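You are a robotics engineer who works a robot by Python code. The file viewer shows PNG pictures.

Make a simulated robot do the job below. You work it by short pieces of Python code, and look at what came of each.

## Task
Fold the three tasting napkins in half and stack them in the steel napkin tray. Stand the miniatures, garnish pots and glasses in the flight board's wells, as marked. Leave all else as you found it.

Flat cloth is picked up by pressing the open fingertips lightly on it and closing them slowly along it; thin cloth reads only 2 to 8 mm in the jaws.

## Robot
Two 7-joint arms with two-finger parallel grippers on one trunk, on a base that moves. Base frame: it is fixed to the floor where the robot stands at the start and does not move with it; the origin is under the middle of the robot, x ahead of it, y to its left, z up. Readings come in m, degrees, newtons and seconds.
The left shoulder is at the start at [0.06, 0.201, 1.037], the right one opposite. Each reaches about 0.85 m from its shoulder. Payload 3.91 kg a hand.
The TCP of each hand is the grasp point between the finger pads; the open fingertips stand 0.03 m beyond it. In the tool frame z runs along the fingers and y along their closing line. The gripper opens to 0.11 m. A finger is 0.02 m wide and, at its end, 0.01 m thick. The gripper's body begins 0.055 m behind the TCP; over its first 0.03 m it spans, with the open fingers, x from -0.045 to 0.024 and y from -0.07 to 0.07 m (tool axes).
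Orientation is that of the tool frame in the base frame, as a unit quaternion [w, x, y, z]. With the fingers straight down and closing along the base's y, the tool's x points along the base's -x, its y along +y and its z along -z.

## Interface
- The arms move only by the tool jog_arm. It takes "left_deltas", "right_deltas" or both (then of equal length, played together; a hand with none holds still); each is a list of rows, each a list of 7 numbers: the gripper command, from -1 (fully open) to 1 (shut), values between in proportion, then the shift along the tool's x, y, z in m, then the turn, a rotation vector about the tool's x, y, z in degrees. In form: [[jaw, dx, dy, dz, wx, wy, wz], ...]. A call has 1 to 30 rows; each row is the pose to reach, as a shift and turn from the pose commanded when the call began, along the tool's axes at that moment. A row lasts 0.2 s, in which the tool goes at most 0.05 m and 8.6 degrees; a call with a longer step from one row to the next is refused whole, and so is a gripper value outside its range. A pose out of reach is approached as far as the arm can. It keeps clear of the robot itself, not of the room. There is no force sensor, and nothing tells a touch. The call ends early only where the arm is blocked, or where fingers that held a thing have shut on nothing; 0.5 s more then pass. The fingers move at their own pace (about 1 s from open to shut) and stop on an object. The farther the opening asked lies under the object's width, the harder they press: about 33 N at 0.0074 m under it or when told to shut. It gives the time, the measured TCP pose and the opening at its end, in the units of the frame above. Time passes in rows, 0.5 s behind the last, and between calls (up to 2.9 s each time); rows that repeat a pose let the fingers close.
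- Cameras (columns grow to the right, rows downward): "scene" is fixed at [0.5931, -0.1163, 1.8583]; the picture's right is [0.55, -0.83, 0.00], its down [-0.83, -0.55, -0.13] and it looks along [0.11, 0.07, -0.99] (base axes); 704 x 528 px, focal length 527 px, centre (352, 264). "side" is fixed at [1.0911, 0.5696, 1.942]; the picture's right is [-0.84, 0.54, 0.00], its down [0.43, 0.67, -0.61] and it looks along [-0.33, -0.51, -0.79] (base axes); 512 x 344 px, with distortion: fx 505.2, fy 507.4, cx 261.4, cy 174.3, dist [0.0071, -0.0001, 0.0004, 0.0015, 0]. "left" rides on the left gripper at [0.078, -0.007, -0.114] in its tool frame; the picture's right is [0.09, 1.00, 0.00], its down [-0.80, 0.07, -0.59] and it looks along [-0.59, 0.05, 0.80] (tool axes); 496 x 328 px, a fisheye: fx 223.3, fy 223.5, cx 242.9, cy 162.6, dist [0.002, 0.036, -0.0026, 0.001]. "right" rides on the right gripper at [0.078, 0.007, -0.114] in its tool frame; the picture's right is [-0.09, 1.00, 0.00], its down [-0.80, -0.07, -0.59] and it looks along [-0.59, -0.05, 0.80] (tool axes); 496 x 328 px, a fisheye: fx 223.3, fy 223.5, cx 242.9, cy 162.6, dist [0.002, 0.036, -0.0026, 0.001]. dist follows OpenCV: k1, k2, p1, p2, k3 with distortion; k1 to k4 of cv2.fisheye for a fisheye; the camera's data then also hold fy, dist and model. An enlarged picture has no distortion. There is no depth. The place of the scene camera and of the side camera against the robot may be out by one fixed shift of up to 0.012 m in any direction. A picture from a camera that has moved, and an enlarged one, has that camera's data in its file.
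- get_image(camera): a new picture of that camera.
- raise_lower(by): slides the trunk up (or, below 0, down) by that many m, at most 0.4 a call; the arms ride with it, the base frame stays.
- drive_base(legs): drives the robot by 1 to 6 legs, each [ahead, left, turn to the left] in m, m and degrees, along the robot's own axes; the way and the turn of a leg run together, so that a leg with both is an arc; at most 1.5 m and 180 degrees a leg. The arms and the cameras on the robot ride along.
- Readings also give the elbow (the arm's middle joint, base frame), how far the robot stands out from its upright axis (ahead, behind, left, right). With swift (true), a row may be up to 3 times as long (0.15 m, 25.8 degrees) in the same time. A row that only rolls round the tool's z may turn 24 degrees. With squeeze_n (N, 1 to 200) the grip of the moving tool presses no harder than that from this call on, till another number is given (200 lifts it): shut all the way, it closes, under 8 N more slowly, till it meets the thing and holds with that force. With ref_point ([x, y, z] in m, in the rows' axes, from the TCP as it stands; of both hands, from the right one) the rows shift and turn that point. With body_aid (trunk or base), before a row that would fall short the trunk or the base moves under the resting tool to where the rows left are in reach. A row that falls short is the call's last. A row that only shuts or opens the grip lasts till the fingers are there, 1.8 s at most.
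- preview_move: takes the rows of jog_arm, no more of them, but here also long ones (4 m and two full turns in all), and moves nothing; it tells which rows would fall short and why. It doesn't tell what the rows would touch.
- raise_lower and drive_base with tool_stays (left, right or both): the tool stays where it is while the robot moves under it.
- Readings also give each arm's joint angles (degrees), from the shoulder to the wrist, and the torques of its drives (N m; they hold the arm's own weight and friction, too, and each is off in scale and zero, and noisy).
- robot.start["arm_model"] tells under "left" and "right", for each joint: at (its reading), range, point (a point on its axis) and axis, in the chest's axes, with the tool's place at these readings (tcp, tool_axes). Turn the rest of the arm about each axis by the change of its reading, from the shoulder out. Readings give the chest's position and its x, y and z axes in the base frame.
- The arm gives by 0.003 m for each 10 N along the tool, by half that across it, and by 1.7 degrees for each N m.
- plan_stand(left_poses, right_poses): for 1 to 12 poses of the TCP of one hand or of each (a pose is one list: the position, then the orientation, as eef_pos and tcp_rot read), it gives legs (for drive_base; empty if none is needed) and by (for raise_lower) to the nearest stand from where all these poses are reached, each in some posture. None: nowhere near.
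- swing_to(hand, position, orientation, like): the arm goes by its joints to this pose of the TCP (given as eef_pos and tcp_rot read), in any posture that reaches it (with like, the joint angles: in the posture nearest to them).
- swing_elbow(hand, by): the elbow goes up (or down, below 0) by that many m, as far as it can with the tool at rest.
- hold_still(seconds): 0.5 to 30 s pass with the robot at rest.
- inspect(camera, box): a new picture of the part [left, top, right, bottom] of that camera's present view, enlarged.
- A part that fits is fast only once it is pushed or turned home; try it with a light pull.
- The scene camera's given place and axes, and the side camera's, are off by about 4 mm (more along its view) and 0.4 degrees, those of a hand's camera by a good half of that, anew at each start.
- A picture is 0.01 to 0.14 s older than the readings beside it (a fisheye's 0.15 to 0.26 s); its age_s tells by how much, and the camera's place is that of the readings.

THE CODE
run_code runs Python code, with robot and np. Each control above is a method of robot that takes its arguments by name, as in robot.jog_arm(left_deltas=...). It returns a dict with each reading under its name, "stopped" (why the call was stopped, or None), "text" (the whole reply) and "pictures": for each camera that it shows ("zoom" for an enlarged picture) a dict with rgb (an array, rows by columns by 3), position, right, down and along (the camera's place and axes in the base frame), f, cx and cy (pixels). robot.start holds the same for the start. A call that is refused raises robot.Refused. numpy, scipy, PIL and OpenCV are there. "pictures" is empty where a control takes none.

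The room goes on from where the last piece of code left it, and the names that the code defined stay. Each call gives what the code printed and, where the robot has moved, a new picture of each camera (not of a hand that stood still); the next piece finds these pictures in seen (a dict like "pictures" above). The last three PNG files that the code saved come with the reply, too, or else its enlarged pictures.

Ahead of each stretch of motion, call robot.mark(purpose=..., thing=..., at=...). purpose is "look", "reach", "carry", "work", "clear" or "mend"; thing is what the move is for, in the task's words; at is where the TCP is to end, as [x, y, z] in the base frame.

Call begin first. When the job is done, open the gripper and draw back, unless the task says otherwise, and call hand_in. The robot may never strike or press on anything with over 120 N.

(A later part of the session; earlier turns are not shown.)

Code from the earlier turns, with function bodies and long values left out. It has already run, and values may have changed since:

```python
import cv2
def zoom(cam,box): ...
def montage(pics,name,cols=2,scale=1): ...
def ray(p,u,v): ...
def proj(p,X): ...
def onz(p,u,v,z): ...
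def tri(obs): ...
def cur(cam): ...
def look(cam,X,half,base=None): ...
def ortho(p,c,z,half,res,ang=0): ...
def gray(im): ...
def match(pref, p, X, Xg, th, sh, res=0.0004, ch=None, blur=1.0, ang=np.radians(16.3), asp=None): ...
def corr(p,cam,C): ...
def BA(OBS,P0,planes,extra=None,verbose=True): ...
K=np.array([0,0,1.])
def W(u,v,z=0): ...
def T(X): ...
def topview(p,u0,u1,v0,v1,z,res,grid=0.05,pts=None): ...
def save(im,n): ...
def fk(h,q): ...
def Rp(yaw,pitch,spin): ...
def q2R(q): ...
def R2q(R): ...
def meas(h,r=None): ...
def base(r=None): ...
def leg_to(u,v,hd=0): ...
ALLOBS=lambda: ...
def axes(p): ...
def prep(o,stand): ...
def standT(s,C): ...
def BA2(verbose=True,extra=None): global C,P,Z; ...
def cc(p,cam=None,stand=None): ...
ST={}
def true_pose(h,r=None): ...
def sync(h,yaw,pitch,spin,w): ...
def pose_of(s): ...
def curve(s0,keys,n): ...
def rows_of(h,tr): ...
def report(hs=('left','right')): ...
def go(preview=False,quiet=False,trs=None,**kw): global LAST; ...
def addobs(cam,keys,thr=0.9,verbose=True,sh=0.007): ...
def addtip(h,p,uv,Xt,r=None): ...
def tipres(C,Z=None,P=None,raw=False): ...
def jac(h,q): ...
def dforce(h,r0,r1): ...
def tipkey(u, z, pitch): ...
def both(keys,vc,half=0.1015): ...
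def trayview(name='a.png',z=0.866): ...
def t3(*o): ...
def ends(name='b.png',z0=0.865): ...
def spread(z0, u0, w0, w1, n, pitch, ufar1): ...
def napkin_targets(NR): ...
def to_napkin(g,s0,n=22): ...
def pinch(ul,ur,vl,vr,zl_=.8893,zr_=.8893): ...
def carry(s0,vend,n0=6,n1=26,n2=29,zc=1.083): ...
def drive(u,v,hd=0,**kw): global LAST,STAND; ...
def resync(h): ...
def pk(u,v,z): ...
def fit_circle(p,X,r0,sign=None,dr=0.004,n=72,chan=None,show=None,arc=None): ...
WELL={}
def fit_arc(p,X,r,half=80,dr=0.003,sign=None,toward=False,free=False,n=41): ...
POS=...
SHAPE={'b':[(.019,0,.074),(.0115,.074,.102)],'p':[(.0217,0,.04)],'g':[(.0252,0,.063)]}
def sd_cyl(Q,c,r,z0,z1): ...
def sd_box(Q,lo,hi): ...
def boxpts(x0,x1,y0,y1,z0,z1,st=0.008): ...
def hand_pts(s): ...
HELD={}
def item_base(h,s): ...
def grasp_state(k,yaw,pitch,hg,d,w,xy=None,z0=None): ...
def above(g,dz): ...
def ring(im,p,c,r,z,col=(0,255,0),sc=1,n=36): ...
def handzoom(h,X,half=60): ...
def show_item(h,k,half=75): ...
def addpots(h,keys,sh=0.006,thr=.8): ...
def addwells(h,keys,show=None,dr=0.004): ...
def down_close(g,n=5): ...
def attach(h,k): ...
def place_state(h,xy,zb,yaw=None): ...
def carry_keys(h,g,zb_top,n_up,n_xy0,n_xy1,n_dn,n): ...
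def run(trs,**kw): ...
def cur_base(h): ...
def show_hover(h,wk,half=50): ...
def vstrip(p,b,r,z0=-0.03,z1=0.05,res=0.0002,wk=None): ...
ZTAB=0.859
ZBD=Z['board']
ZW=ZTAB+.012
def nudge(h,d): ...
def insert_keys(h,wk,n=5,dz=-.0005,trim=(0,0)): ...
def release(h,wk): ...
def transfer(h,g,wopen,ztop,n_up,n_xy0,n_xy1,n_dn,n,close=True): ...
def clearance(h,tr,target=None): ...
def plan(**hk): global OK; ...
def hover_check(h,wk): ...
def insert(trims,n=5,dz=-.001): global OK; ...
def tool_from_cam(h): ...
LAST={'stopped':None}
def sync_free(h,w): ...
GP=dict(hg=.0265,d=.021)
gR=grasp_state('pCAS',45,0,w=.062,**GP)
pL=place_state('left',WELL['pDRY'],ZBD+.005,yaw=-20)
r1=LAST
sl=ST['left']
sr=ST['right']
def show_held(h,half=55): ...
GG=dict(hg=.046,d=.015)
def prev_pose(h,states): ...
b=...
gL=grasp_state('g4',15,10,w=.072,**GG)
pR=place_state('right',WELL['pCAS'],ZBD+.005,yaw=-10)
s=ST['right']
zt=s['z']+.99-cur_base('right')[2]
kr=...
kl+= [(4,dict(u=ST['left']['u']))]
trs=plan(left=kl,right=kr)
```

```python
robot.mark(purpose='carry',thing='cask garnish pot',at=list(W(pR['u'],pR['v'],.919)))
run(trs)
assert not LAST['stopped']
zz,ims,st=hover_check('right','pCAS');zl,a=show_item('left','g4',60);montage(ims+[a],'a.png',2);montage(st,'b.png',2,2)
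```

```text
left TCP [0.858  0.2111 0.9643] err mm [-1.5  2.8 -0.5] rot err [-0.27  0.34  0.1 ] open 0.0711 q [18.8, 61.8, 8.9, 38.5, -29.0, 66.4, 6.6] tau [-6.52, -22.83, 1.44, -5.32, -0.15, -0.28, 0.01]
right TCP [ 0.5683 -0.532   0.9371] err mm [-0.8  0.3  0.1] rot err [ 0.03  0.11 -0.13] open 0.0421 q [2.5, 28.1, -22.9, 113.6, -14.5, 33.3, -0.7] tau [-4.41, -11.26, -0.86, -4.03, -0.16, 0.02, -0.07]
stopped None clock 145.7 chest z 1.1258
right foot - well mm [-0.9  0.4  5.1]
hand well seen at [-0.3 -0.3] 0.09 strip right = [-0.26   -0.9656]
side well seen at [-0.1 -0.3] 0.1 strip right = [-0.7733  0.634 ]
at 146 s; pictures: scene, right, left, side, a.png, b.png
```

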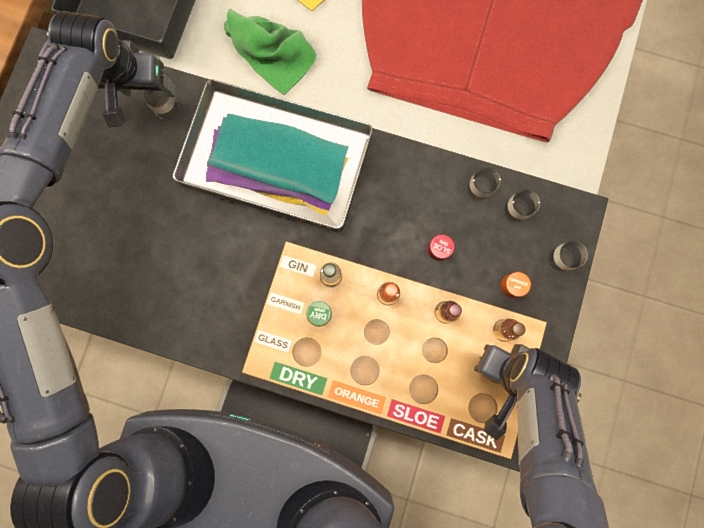

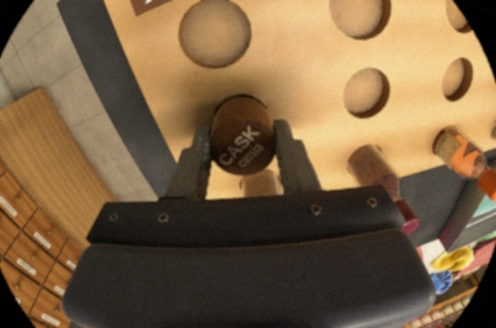

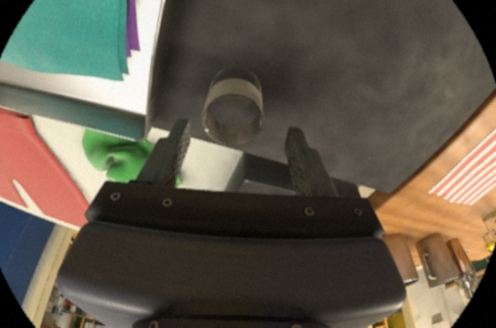

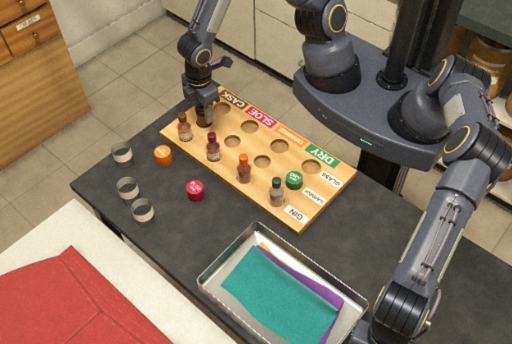

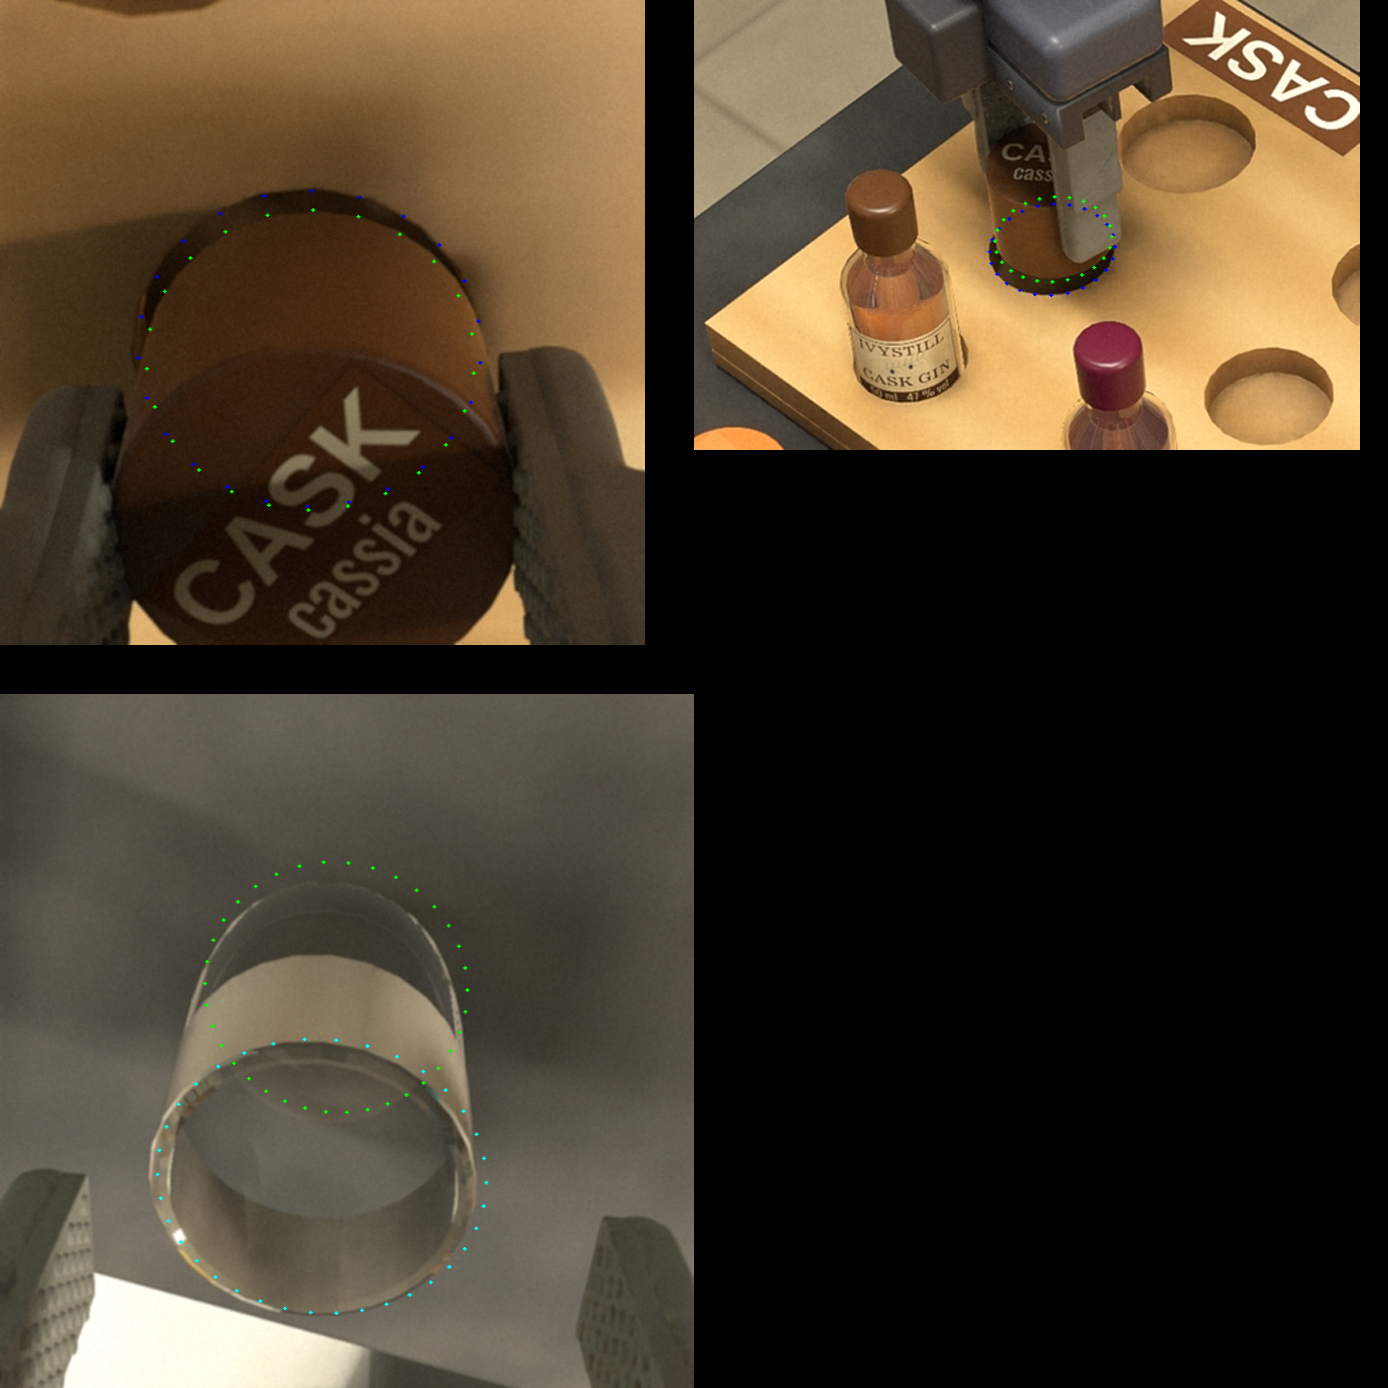

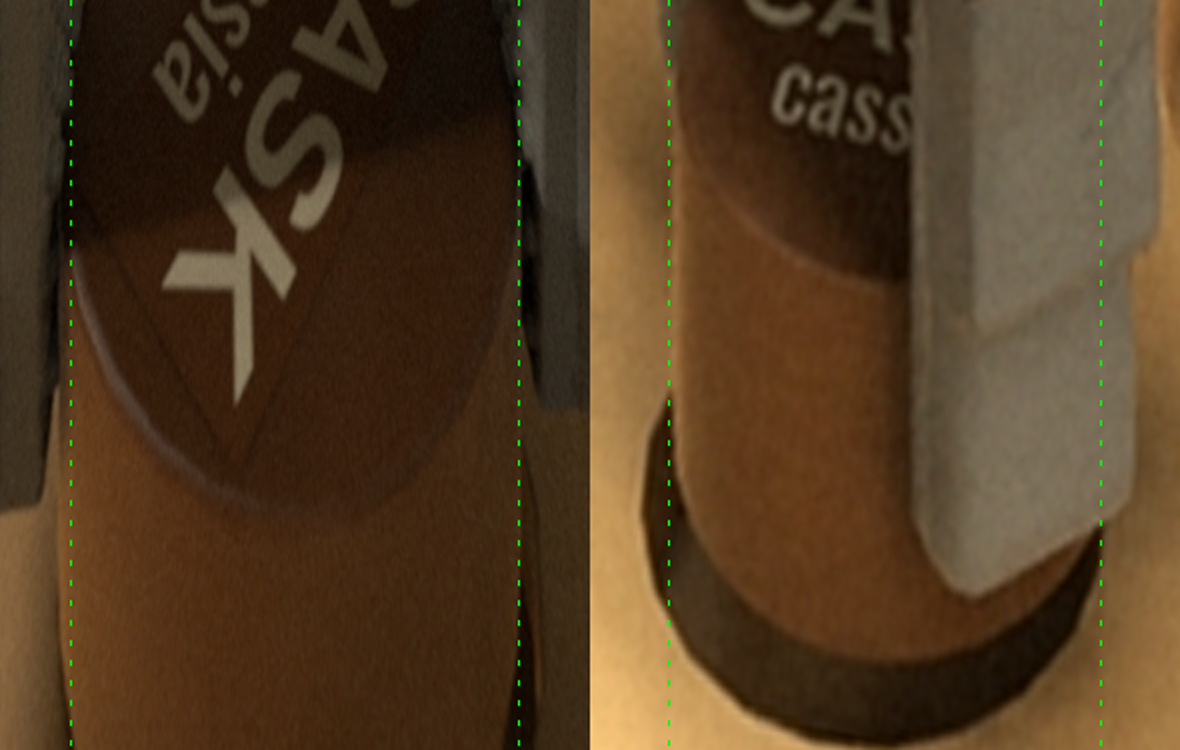

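```python
robot.mark(purpose='carry',thing='cask garnish pot',at=list(W(pR['u'],pR['v'],.919)))
insert({'right':(1.0,-1.3)},dz=-.0005)
if OK:
    save(cv2.resize(look('side',W(*WELL['pCAS'])+K*.02,43)['rgb'],None,fx=1.3,fy=1.3),'b.png')
    release('right','pCAS');resync('right')
    gR=grasp_state('pORA',-10,0,w=.064,**GP)
    trs=plan(right=transfer('right',gR,.06,1.025,7,5,14,11,20))
```

```text
right TCP [ 0.5693 -0.5328  0.9179] err mm [-0.8  0.8 -0.3] rot err [ 0.    0.   -0.13] open 0.0421 q [4.1, 31.1, -22.5, 113.4, -14.0, 30.1, -1.2] tau [-4.11, -11.34, -0.72, -3.97, -0.09, -0.08, -0.13]
stopped None clock 147.0 chest z 1.1258
right force [0.1 0.1 0. ] foot [ 0.5693 -0.5329  0.8701]
seated
right clear: [(0.0063, ('fing', 'board'), 2), (0.0082, ('fing', 'pCAS'), 2), (0.0107, ('fing', 'pORA'), 20), (0.0142, ('body', 'bCAS'), 2)]
OK
at 147 s; pictures: scene, right, side, b.png
```

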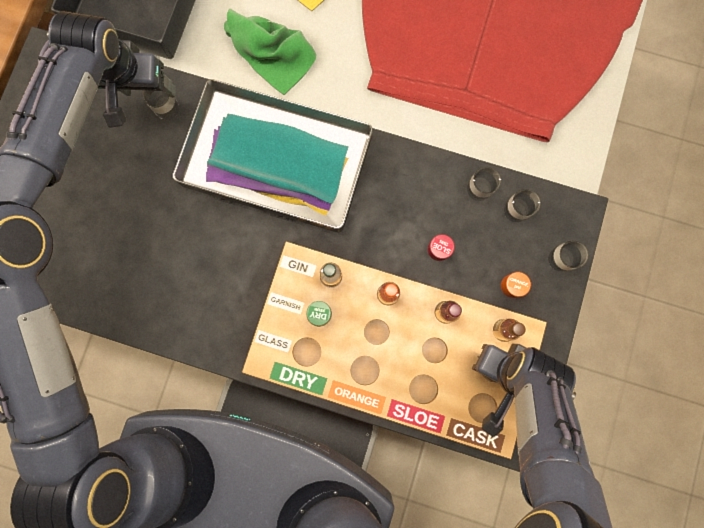

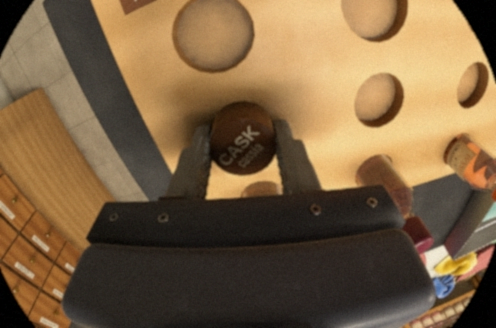

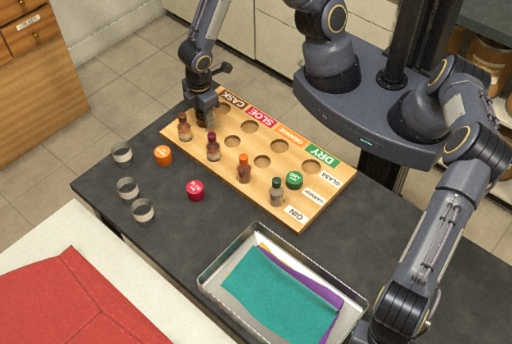

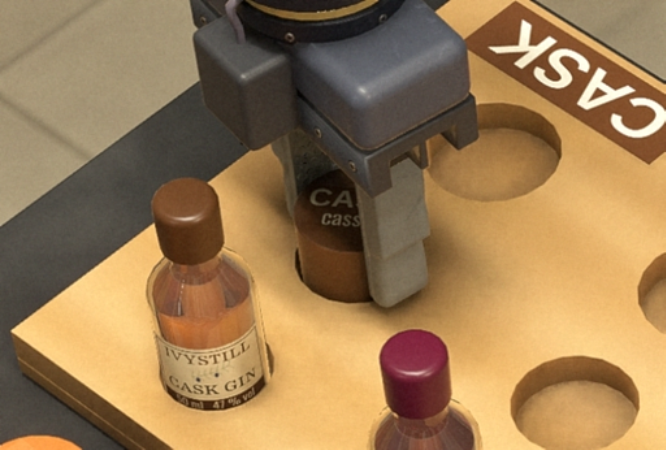

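```python
robot.mark(purpose='reach',thing='orange garnish pot',at=list(W(gR['u'],gR['v'],gR['z'])))
run(trs)
assert abs(LAST['right_opening']-.0422)<.002 and not LAST['stopped']
attach('right','pORA');resync('right')
pR=place_state('right',WELL['pORA'],ZBD+.005,yaw=5);s=ST['right'];zt=s['z']+.99-ZTAB
kr=[(3,{c:s[c] for c in('u','v','yaw')}),(10,dict(z=zt)),(11,dict(u=.70)),(13,dict(v=-.385)),(16,dict(z=zt-.003)),(19,dict(u=pR['u'],v=pR['v'],yaw=5)),(24,dict(z=pR['z']))]
trs=plan(right=kr)
if OK:
    robot.mark(purpose='carry',thing='orange garnish pot',at=list(W(pR['u'],pR['v'],.919)))
    run(trs)
    assert not LAST['stopped']
    zz,ims,st=hover_check('right','pORA');montage(ims,'a.png',2);montage(st,'b.png',2,2)
```

```text
right TCP [ 0.7276 -0.532   0.9074] err mm [ 0.1 -0.1  0.9] rot err [-0.25 -0.06 -0.13] open 0.0422 q [4.8, 50.0, -17.7, 78.0, -8.0, 47.8, -0.8] tau [-5.36, -15.1, -0.8, -5.44, -0.07, -0.06, -0.14]
stopped None clock 152.5 chest z 1.1259
right pORA offset in tool [ 0.25    0.3092 48.3988]
right clear: [(0.005, ('item', 'board'), 24), (0.0167, ('item', 'bORA'), 16), (0.0229, ('item', 'bSLO'), 14), (0.0234, ('fing', 'board'), 24)]
OK
right TCP [ 0.5682 -0.3132  0.9375] err mm [-0.5 -0.3 -0.1] rot err [ 0.1  -0.12 -0.13] open 0.0422 q [-27.6, 37.8, -17.2, 117.9, -17.4, 31.2, 23.8] tau [-4.03, -10.71, -0.73, -3.66, -0.2, -0.14, -0.13]
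stopped None clock 157.8 chest z 1.1257
right foot - well mm [-0.4 -0.2  5. ]
hand well seen at [ 1.  -0.3] 0.11 strip right = [ 0.0036 -1.    ]
side well seen at [-0.1 -0.1] 0.1 strip right = [-0.6598  0.7515]
at 158 s; pictures: scene, right, side, a.png, b.png
```

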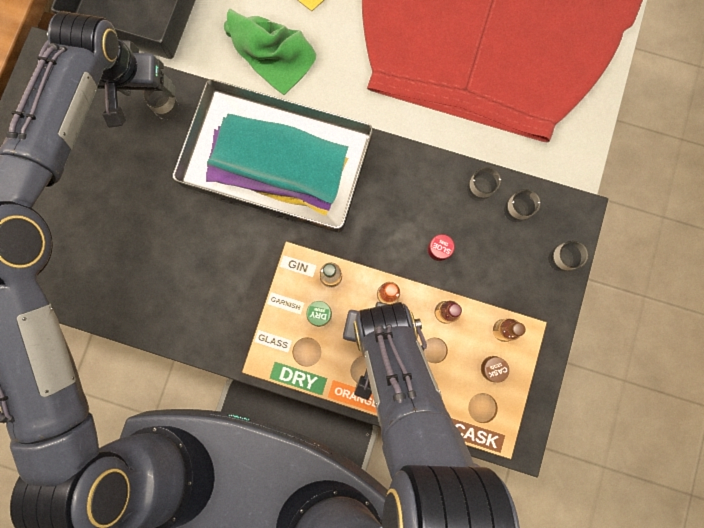

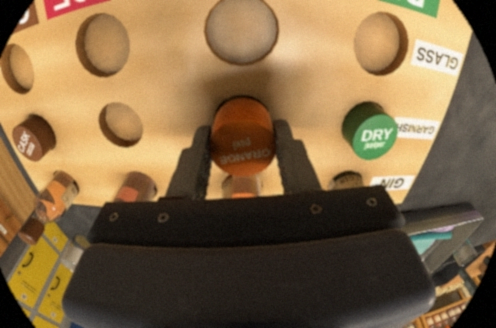

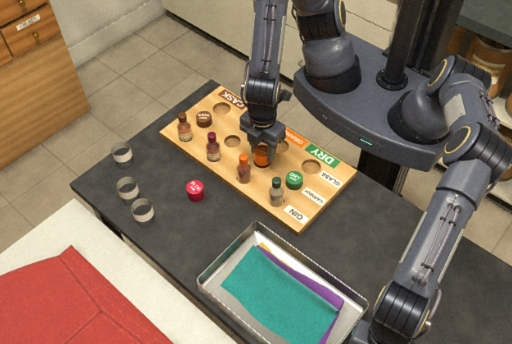

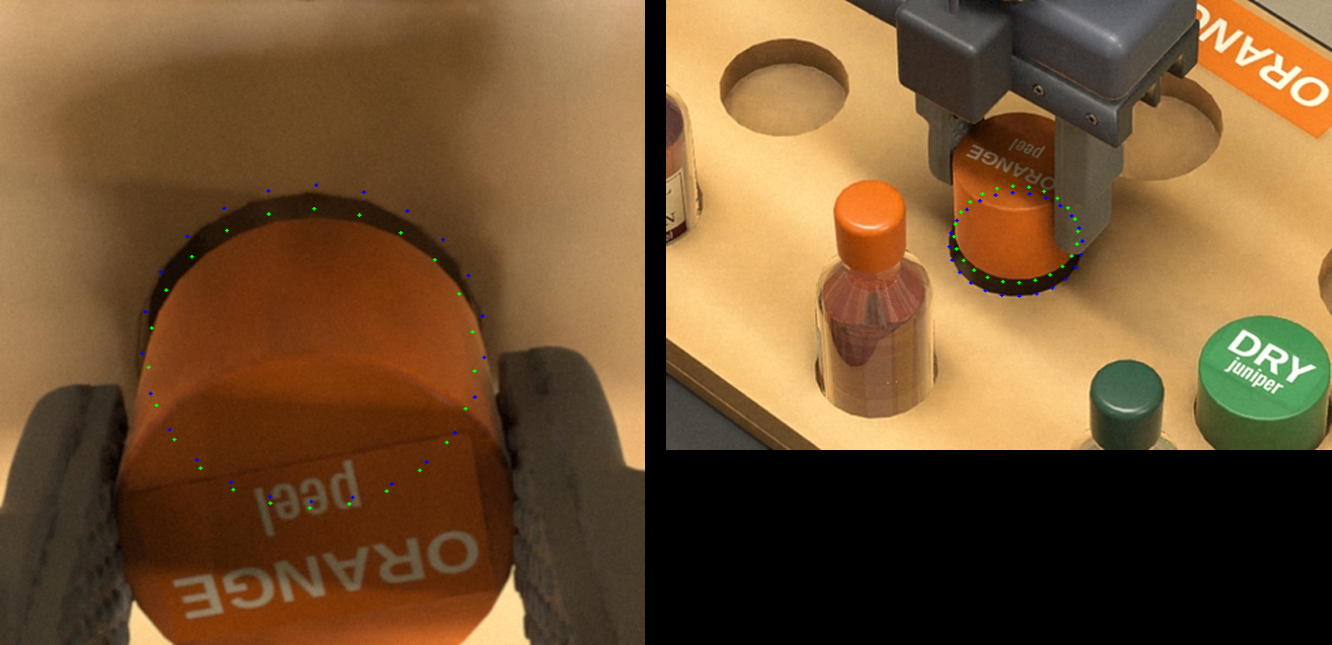

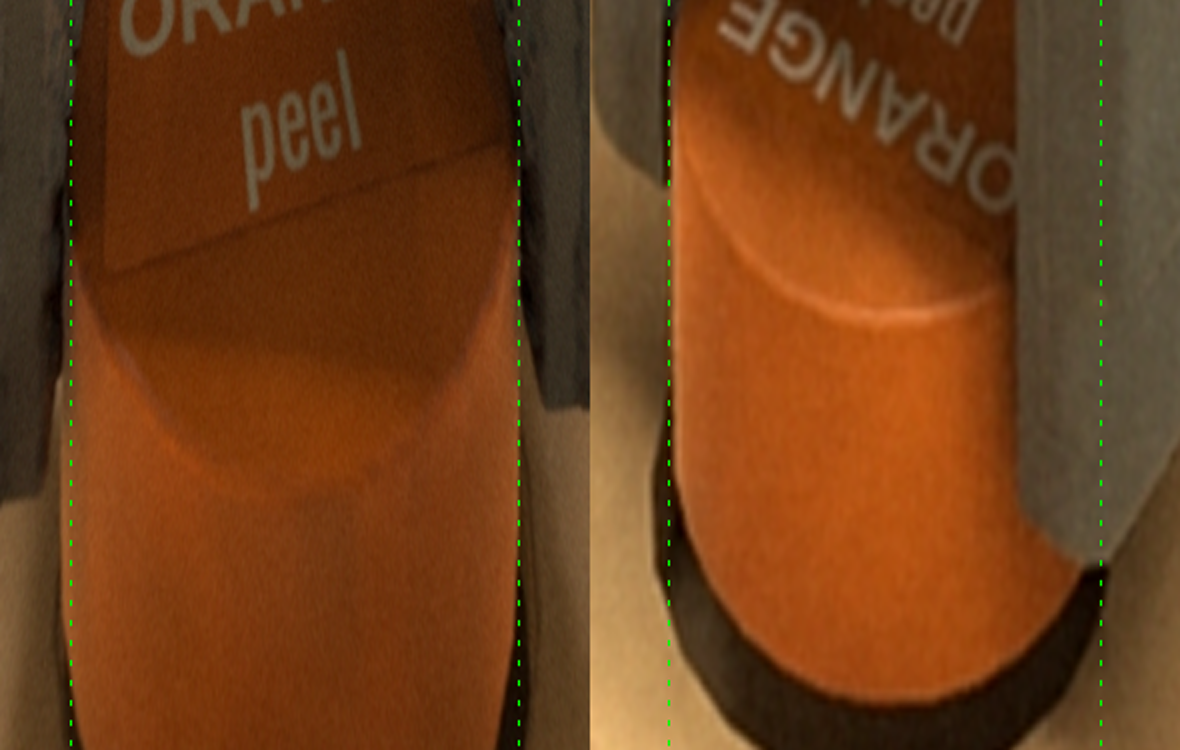

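```python
robot.mark(purpose='carry',thing='orange garnish pot',at=list(W(pR['u'],pR['v'],.919)))
insert({'right':(.35,-.5)},dz=-.0008)
assert OK
release('right','pORA');resync('right')
gR=grasp_state('pSLO',0,0,w=.064,**GP)
trs=plan(right=transfer('right',gR,.06,1.025,7,5,14,11,20));assert OK
robot.mark(purpose='reach',thing='sloe garnish pot',at=list(W(gR['u'],gR['v'],gR['z'])))
run(trs)
assert abs(LAST['right_opening']-.0422)<.002 and not LAST['stopped']
attach('right','pSLO');resync('right')
pR=place_state('right',WELL['pSLO'],ZBD+.005,yaw=-5);s=ST['right'];zt=s['z']+.99-ZTAB
kr=[(4,{c:s[c] for c in('u','v','yaw')}),(9,dict(z=zt)),(11,dict(v=-.381)),(14,dict(z=zt-.003)),(17,dict(u=pR['u'],v=pR['v'],yaw=-5)),(22,dict(z=pR['z']))]
trs=plan(right=kr)
if OK:
    robot.mark(purpose='carry',thing='sloe garnish pot',at=list(W(pR['u'],pR['v'],.919)))
    run(trs)
    assert not LAST['stopped']
    zz,ims,st=hover_check('right','pSLO');montage(ims,'a.png',2);montage(st,'b.png',2,2)
```

```text
right TCP [ 0.5683 -0.3139  0.9186] err mm [-0.7 -0.6 -0.1] rot err [ 0.1  -0.12 -0.13] open 0.0422 q [-26.6, 40.9, -17.3, 118.1, -17.7, 27.8, 23.9] tau [-4.4, -11.11, -0.87, -3.27, -0.2, -0.13, -0.11]
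stopped None clock 159.0 chest z 1.1257
right force [ 1.1  0.3 -2. ] foot [ 0.5682 -0.3139  0.8702]
seated
right clear: [(0.007, ('fing', 'board'), 2), (0.0076, ('fing', 'pORA'), 2), (0.0107, ('fing', 'pSLO'), 20), (0.0162, ('body', 'bORA'), 2), (0.0207, ('fing', 'bORA'), 10)]
OK
right TCP [ 0.754  -0.3792  0.9069] err mm [0.7 1.7 0.4] rot err [-0.23  0.03  0.46] open 0.0422 q [-9.6, 56.6, -14.7, 76.0, -10.5, 49.2, 7.5] tau [-6.7, -15.32, -0.77, -5.35, -0.08, -0.1, -0.04]
stopped None clock 164.5 chest z 1.1257
right pSLO offset in tool [ 0.7193 -1.5486 47.9069]
right clear: [(0.005, ('item', 'board'), 22), (0.0169, ('item', 'bSLO'), 13), (0.0229, ('fing', 'board'), 22), (0.0242, ('body', 'bSLO'), 22)]
OK
right TCP [ 0.5695 -0.4229  0.9363] err mm [-0.  -0.3 -0.8] rot err [ 0.36  0.05 -0.19] open 0.0422 q [-13.0, 31.4, -21.1, 119.1, -17.3, 30.6, 14.7] tau [-4.24, -10.34, -0.72, -3.88, -0.16, -0.08, -0.06]
stopped None clock 169.2 chest z 1.1257
right foot - well mm [-0.1  0.   4.3]
hand well seen at [0.2 0.3] 0.1 strip right = [-0.1615 -0.9869]
side well seen at [-0.  -0.2] 0.1 strip right = [-0.724   0.6897]
at 169 s; pictures: scene, right, side, a.png, b.png
```

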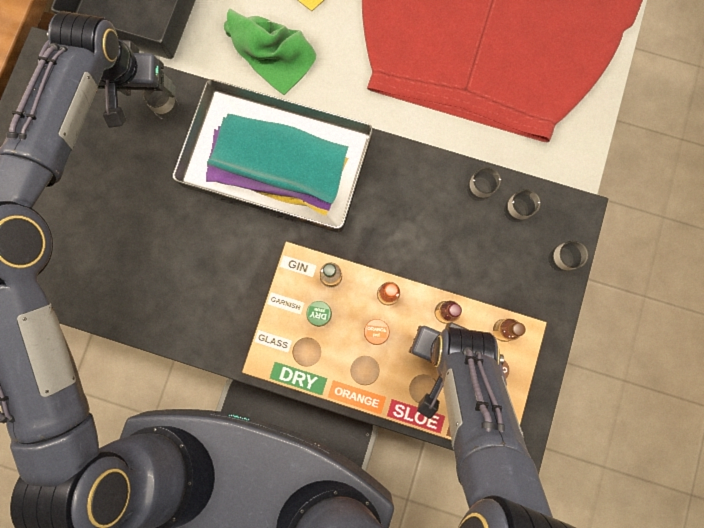

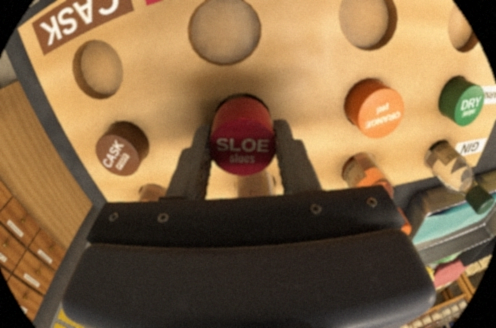

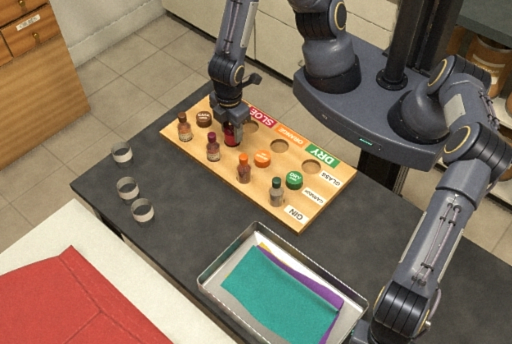

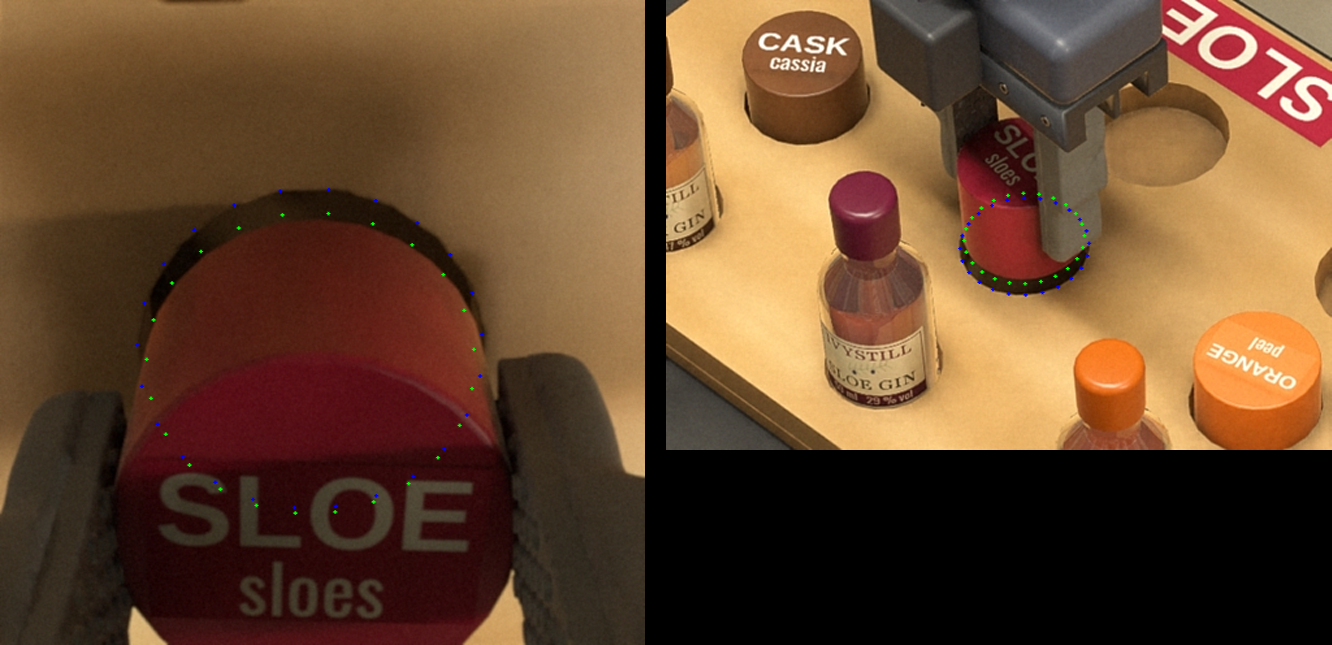

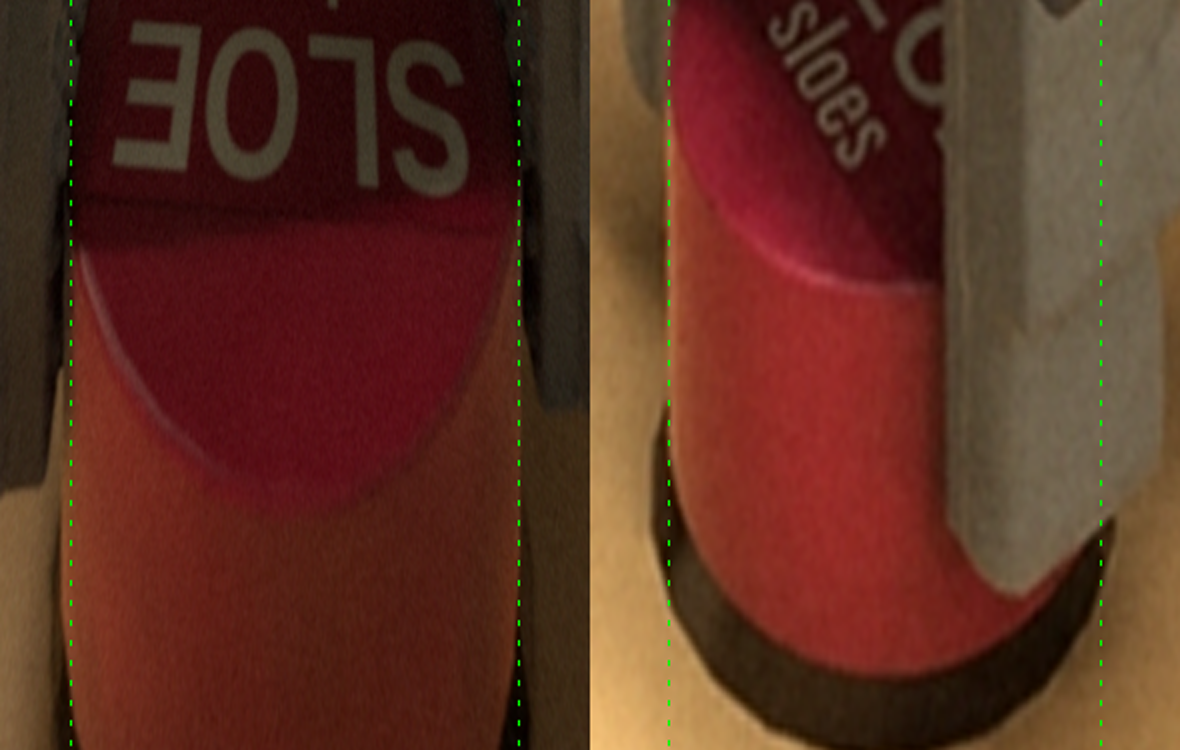

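```python
robot.mark(purpose='carry',thing='sloe garnish pot',at=list(W(ST['right']['u'],ST['right']['v'],ST['right']['z']-.0175)))
insert({'right':(-.1,-.3)},dz=-.0008)
print(OK, LAST['stopped'])
```

```text
right TCP [ 0.5686 -0.4231  0.9181] err mm [-0.8 -0.1 -0.8] rot err [ 0.36  0.05 -0.07] open 0.0422 q [-11.8, 34.4, -21.1, 119.3, -17.3, 27.2, 14.7] tau [-4.28, -10.58, -0.9, -3.17, -0.17, -0.12, -0.07]
stopped None clock 170.5 chest z 1.1257
right force [ 1.6  0.1 -1.5] foot [ 0.5678 -0.4227  0.8702]
seated
True None
at 171 s; pictures: scene, right, side
```

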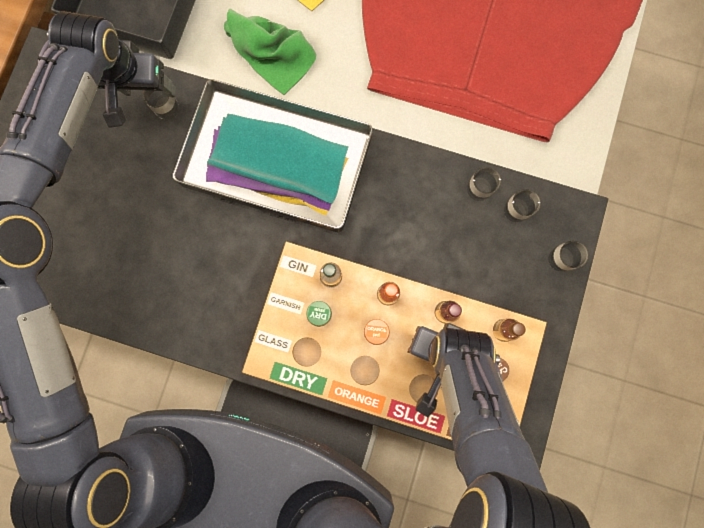

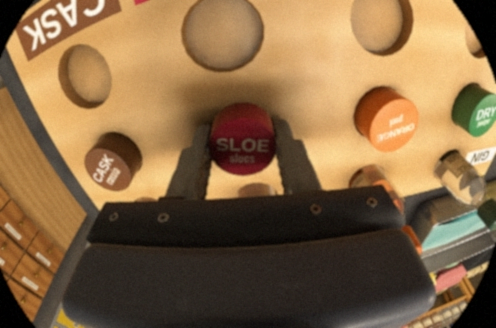

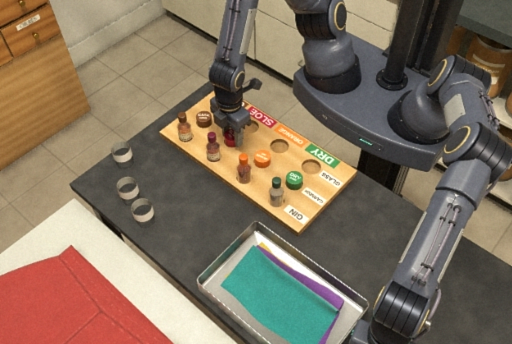

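```python
ims=[]
for k in ['g1','g2','g3','g4']:
    c=POS[k]
    for cam in ('scene','side'):
        try:
            z=look(cam,W(c[0],c[1],c[2]+.03),45 if cam=='scene' else 43);sc=1.0
            im=z['rgb'].copy()
            ring(im,cc(z),c,.0235,c[2],sc=sc);ring(im,cc(z),c,.0252,c[2]+.063,(0,255,255),sc=sc)
            ims.append(cv2.resize(im,(512,360)))
        except Exception as e: print(k,cam,e)
montage(ims,'a.png',4)
z,im=show_item('left','g4');save(im,'b.png')
print(GG)
```

```text
{'hg': 0.046, 'd': 0.015}
at 171 s; pictures: b.png
```

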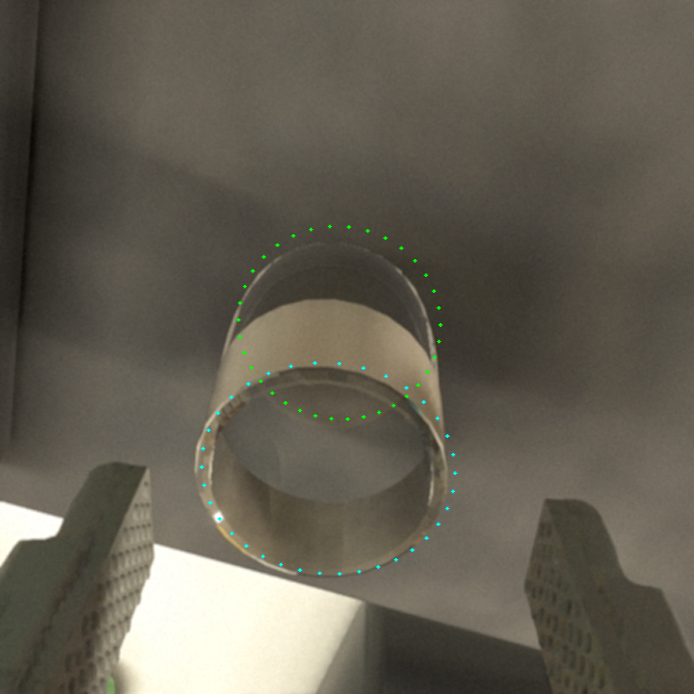

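```python
print(len(ims))
montage(ims,'c.png',4)
```

```text
8
at 171 s; pictures: none, as the robot has not moved
```

```python
montage(ims[:4],'a.png',2);montage(ims[4:],'b.png',2)
```

```text
at 171 s; pictures: a.png, b.png
```

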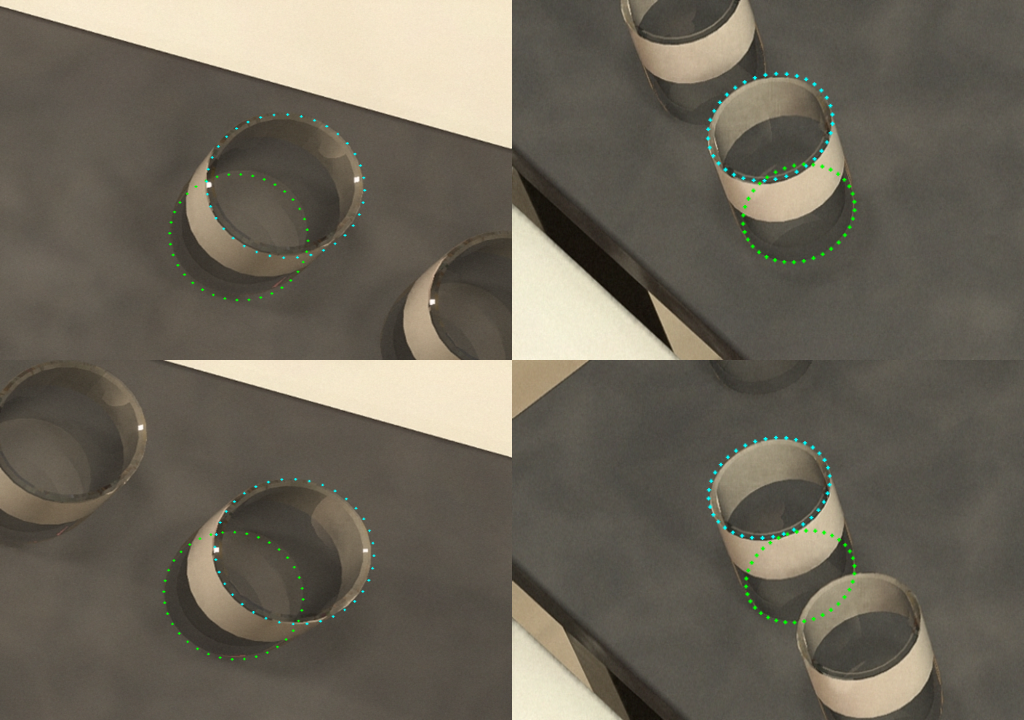

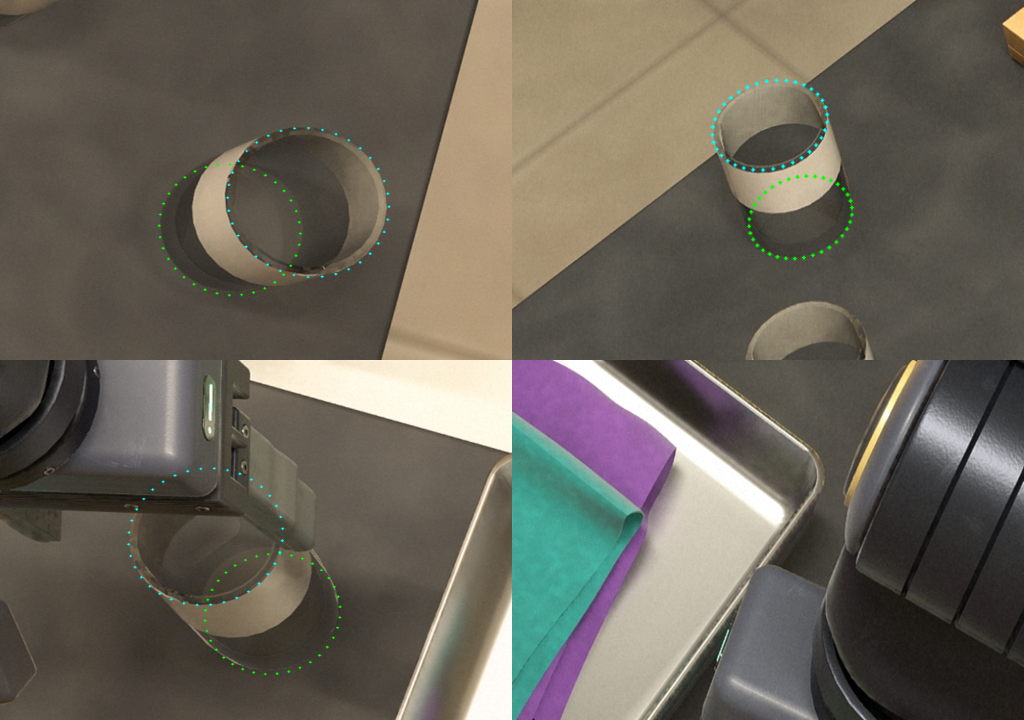

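```python
release('right','pSLO');resync('right');resync('left')
POS['g4']=np.array([.8625,.2077,.859])
gL=grasp_state('g4',15,10,w=.072,**GG)
gR=grasp_state('g3',-15,10,w=.072,**GG)
print(gL,gR,ST)
kR=transfer('right',gR,.06,1.025,7,5,14,11,20)
sL=ST['left']
kL=[(14,{c:sL[c] for c in('u','v','z','yaw','pitch','w')}),(17,dict(u=gL['u'],v=gL['v'])),(20,dict(z=gL['z'],w=gL['w'])),(21,dict(w=0))]
trs=plan(left=kL,right=kR)
for s in trs['right']: print({k:round(v,3) for k,v in s.items()})
```

```text
{'u': np.float64(0.8599840311075524), 'v': np.float64(0.20702584816708677), 'z': np.float64(0.9197721162951832), 'yaw': 15, 'pitch': 10, 'spin': 0, 'w': 0.072} {'u': np.float64(0.8013840311075522), 'v': np.float64(-0.6055258481670868), 'z': np.float64(0.9197721162951832), 'yaw': -15, 'pitch': 10, 'spin': 0, 'w': 0.072} {'left': {'u': np.float64(0.8579355573709584), 'v': np.float64(0.21124856653418203), 'z': np.float64(0.964), 'yaw': 15.0, 'pitch': 10.0, 'spin': 0.0, 'w': 0.072}, 'right': {'u': np.float64(0.5685730226023272), 'v': np.float64(-0.42311137346224664), 'z': np.float64(0.9181), 'yaw': -5.0, 'pitch': 0.0, 'spin': 0.0, 'w': 0.0422}}
left clear: [(0.0094, ('fing', 'g4'), 16), (0.0198, ('fing', 'tray'), 20)]
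right clear: [(0.0065, ('fing', 'board'), 2), (0.0082, ('fing', 'pSLO'), 3), (0.0108, ('fing', 'g3'), 17), (0.0159, ('body', 'bSLO'), 2), (0.0205, ('fing', 'bCAS'), 9), (0.0211, ('fing', 'bSLO'), 9)]
OK
{'u': 0.569, 'v': -0.423, 'z': 0.918, 'yaw': -5.0, 'pitch': 0.0, 'spin': 0.0, 'w': 0.06}
{'u': 0.569, 'v': -0.423, 'z': 0.926, 'yaw': -5.0, 'pitch': 0.0, 'spin': 0.0, 'w': 0.06}
{'u': 0.569, 'v': -0.423, 'z': 0.946, 'yaw': -5.0, 'pitch': 0.0, 'spin': 0.0, 'w': 0.06}
{'u': 0.569, 'v': -0.423, 'z': 0.972, 'yaw': -5.0, 'pitch': 0.0, 'spin': 0.0, 'w': 0.06}
{'u': 0.569, 'v': -0.423, 'z': 0.997, 'yaw': -5.0, 'pitch': 0.0, 'spin': 0.0, 'w': 0.06}
{'u': 0.577, 'v': -0.429, 'z': 1.017, 'yaw': -5.343, 'pitch': 0.343, 'spin': 0.0, 'w': 0.061}
{'u': 0.598, 'v': -0.446, 'z': 1.025, 'yaw': -6.262, 'pitch': 1.262, 'spin': 0.0, 'w': 0.063}
{'u': 0.629, 'v': -0.47, 'z': 1.025, 'yaw': -7.593, 'pitch': 2.593, 'spin': 0.0, 'w': 0.064}
{'u': 0.666, 'v': -0.499, 'z': 1.024, 'yaw': -9.17, 'pitch': 4.17, 'spin': 0.0, 'w': 0.065}
{'u': 0.704, 'v': -0.529, 'z': 1.023, 'yaw': -10.83, 'pitch': 5.83, 'spin': 0.0, 'w': 0.067}
{'u': 0.741, 'v': -0.558, 'z': 1.022, 'yaw': -12.407, 'pitch': 7.407, 'spin': 0.0, 'w': 0.068}
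{'u': 0.772, 'v': -0.583, 'z': 1.017, 'yaw': -13.738, 'pitch': 8.738, 'spin': 0.0, 'w': 0.069}
{'u': 0.793, 'v': -0.599, 'z': 1.008, 'yaw': -14.657, 'pitch': 9.657, 'spin': 0.0, 'w': 0.071}
{'u': 0.801, 'v': -0.606, 'z': 0.994, 'yaw': -15.0, 'pitch': 10.0, 'spin': 0.0, 'w': 0.072}
{'u': 0.801, 'v': -0.606, 'z': 0.978, 'yaw': -15.0, 'pitch': 10.0, 'spin': 0.0, 'w': 0.072}
{'u': 0.801, 'v': -0.606, 'z': 0.961, 'yaw': -15.0, 'pitch': 10.0, 'spin': 0.0, 'w': 0.072}
{'u': 0.801, 'v': -0.606, 'z': 0.945, 'yaw': -15.0, 'pitch': 10.0, 'spin': 0.0, 'w': 0.072}
{'u': 0.801, 'v': -0.606, 'z': 0.932, 'yaw': -15.0, 'pitch': 10.0, 'spin': 0.0, 'w': 0.072}
{'u': 0.801, 'v': -0.606, 'z': 0.923, 'yaw': -15.0, 'pitch': 10.0, 'spin': 0.0, 'w': 0.072}
{'u': 0.801, 'v': -0.606, 'z': 0.92, 'yaw': -15.0, 'pitch': 10.0, 'spin': 0.0, 'w': 0.072}
{'u': 0.801, 'v': -0.606, 'z': 0.92, 'yaw': -15.0, 'pitch': 10.0, 'spin': 0.0, 'w': 0.0}
at 171 s; pictures: scene, side
```

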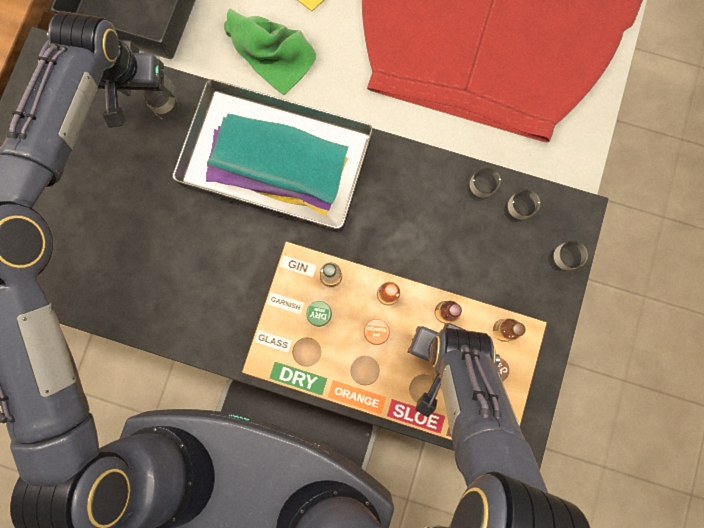

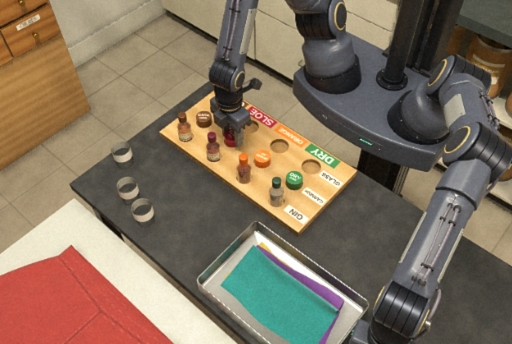

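```python
robot.mark(purpose='reach',thing='glasses',at=list(W(gR['u'],gR['v'],gR['z'])))
run(trs,squeeze_n=22)
attach('left','g4');attach('right','g3');resync('left');resync('right')
print(HELD)
montage([show_held('left',70),show_held('right',70)],'a.png',2,.8)
```

```text
left TCP [0.8605 0.2067 0.9199] err mm [ 0.5 -0.4  0.1] rot err [ 0.2  -0.12  0.01] open 0.0483 q [19.4, 65.2, 7.8, 40.0, -29.5, 60.9, 7.7] tau [-6.77, -23.1, 1.45, -5.64, -0.09, -0.35, -0.09]
right TCP [ 0.8018 -0.6062  0.9207] err mm [ 0.4 -0.6  0.9] rot err [-0.25  0.2  -0.2 ] open 0.0479 q [11.6, 55.7, -17.7, 59.4, -4.3, 48.8, -3.8] tau [-6.35, -17.12, -1.8, -5.71, -0.33, -0.24, -0.05]
stopped None clock 176.5 chest z 1.1257
left g4 offset in tool [ 8.5592  0.2978 60.3375]
right g3 offset in tool [ 8.5678  0.841  61.1326]
{'left': ('g4', array([0.0086, 0.    , 0.0603])), 'right': ('g3', array([0.0086, 0.    , 0.0611]))}
at 177 s; pictures: scene, right, left, side, a.png
```

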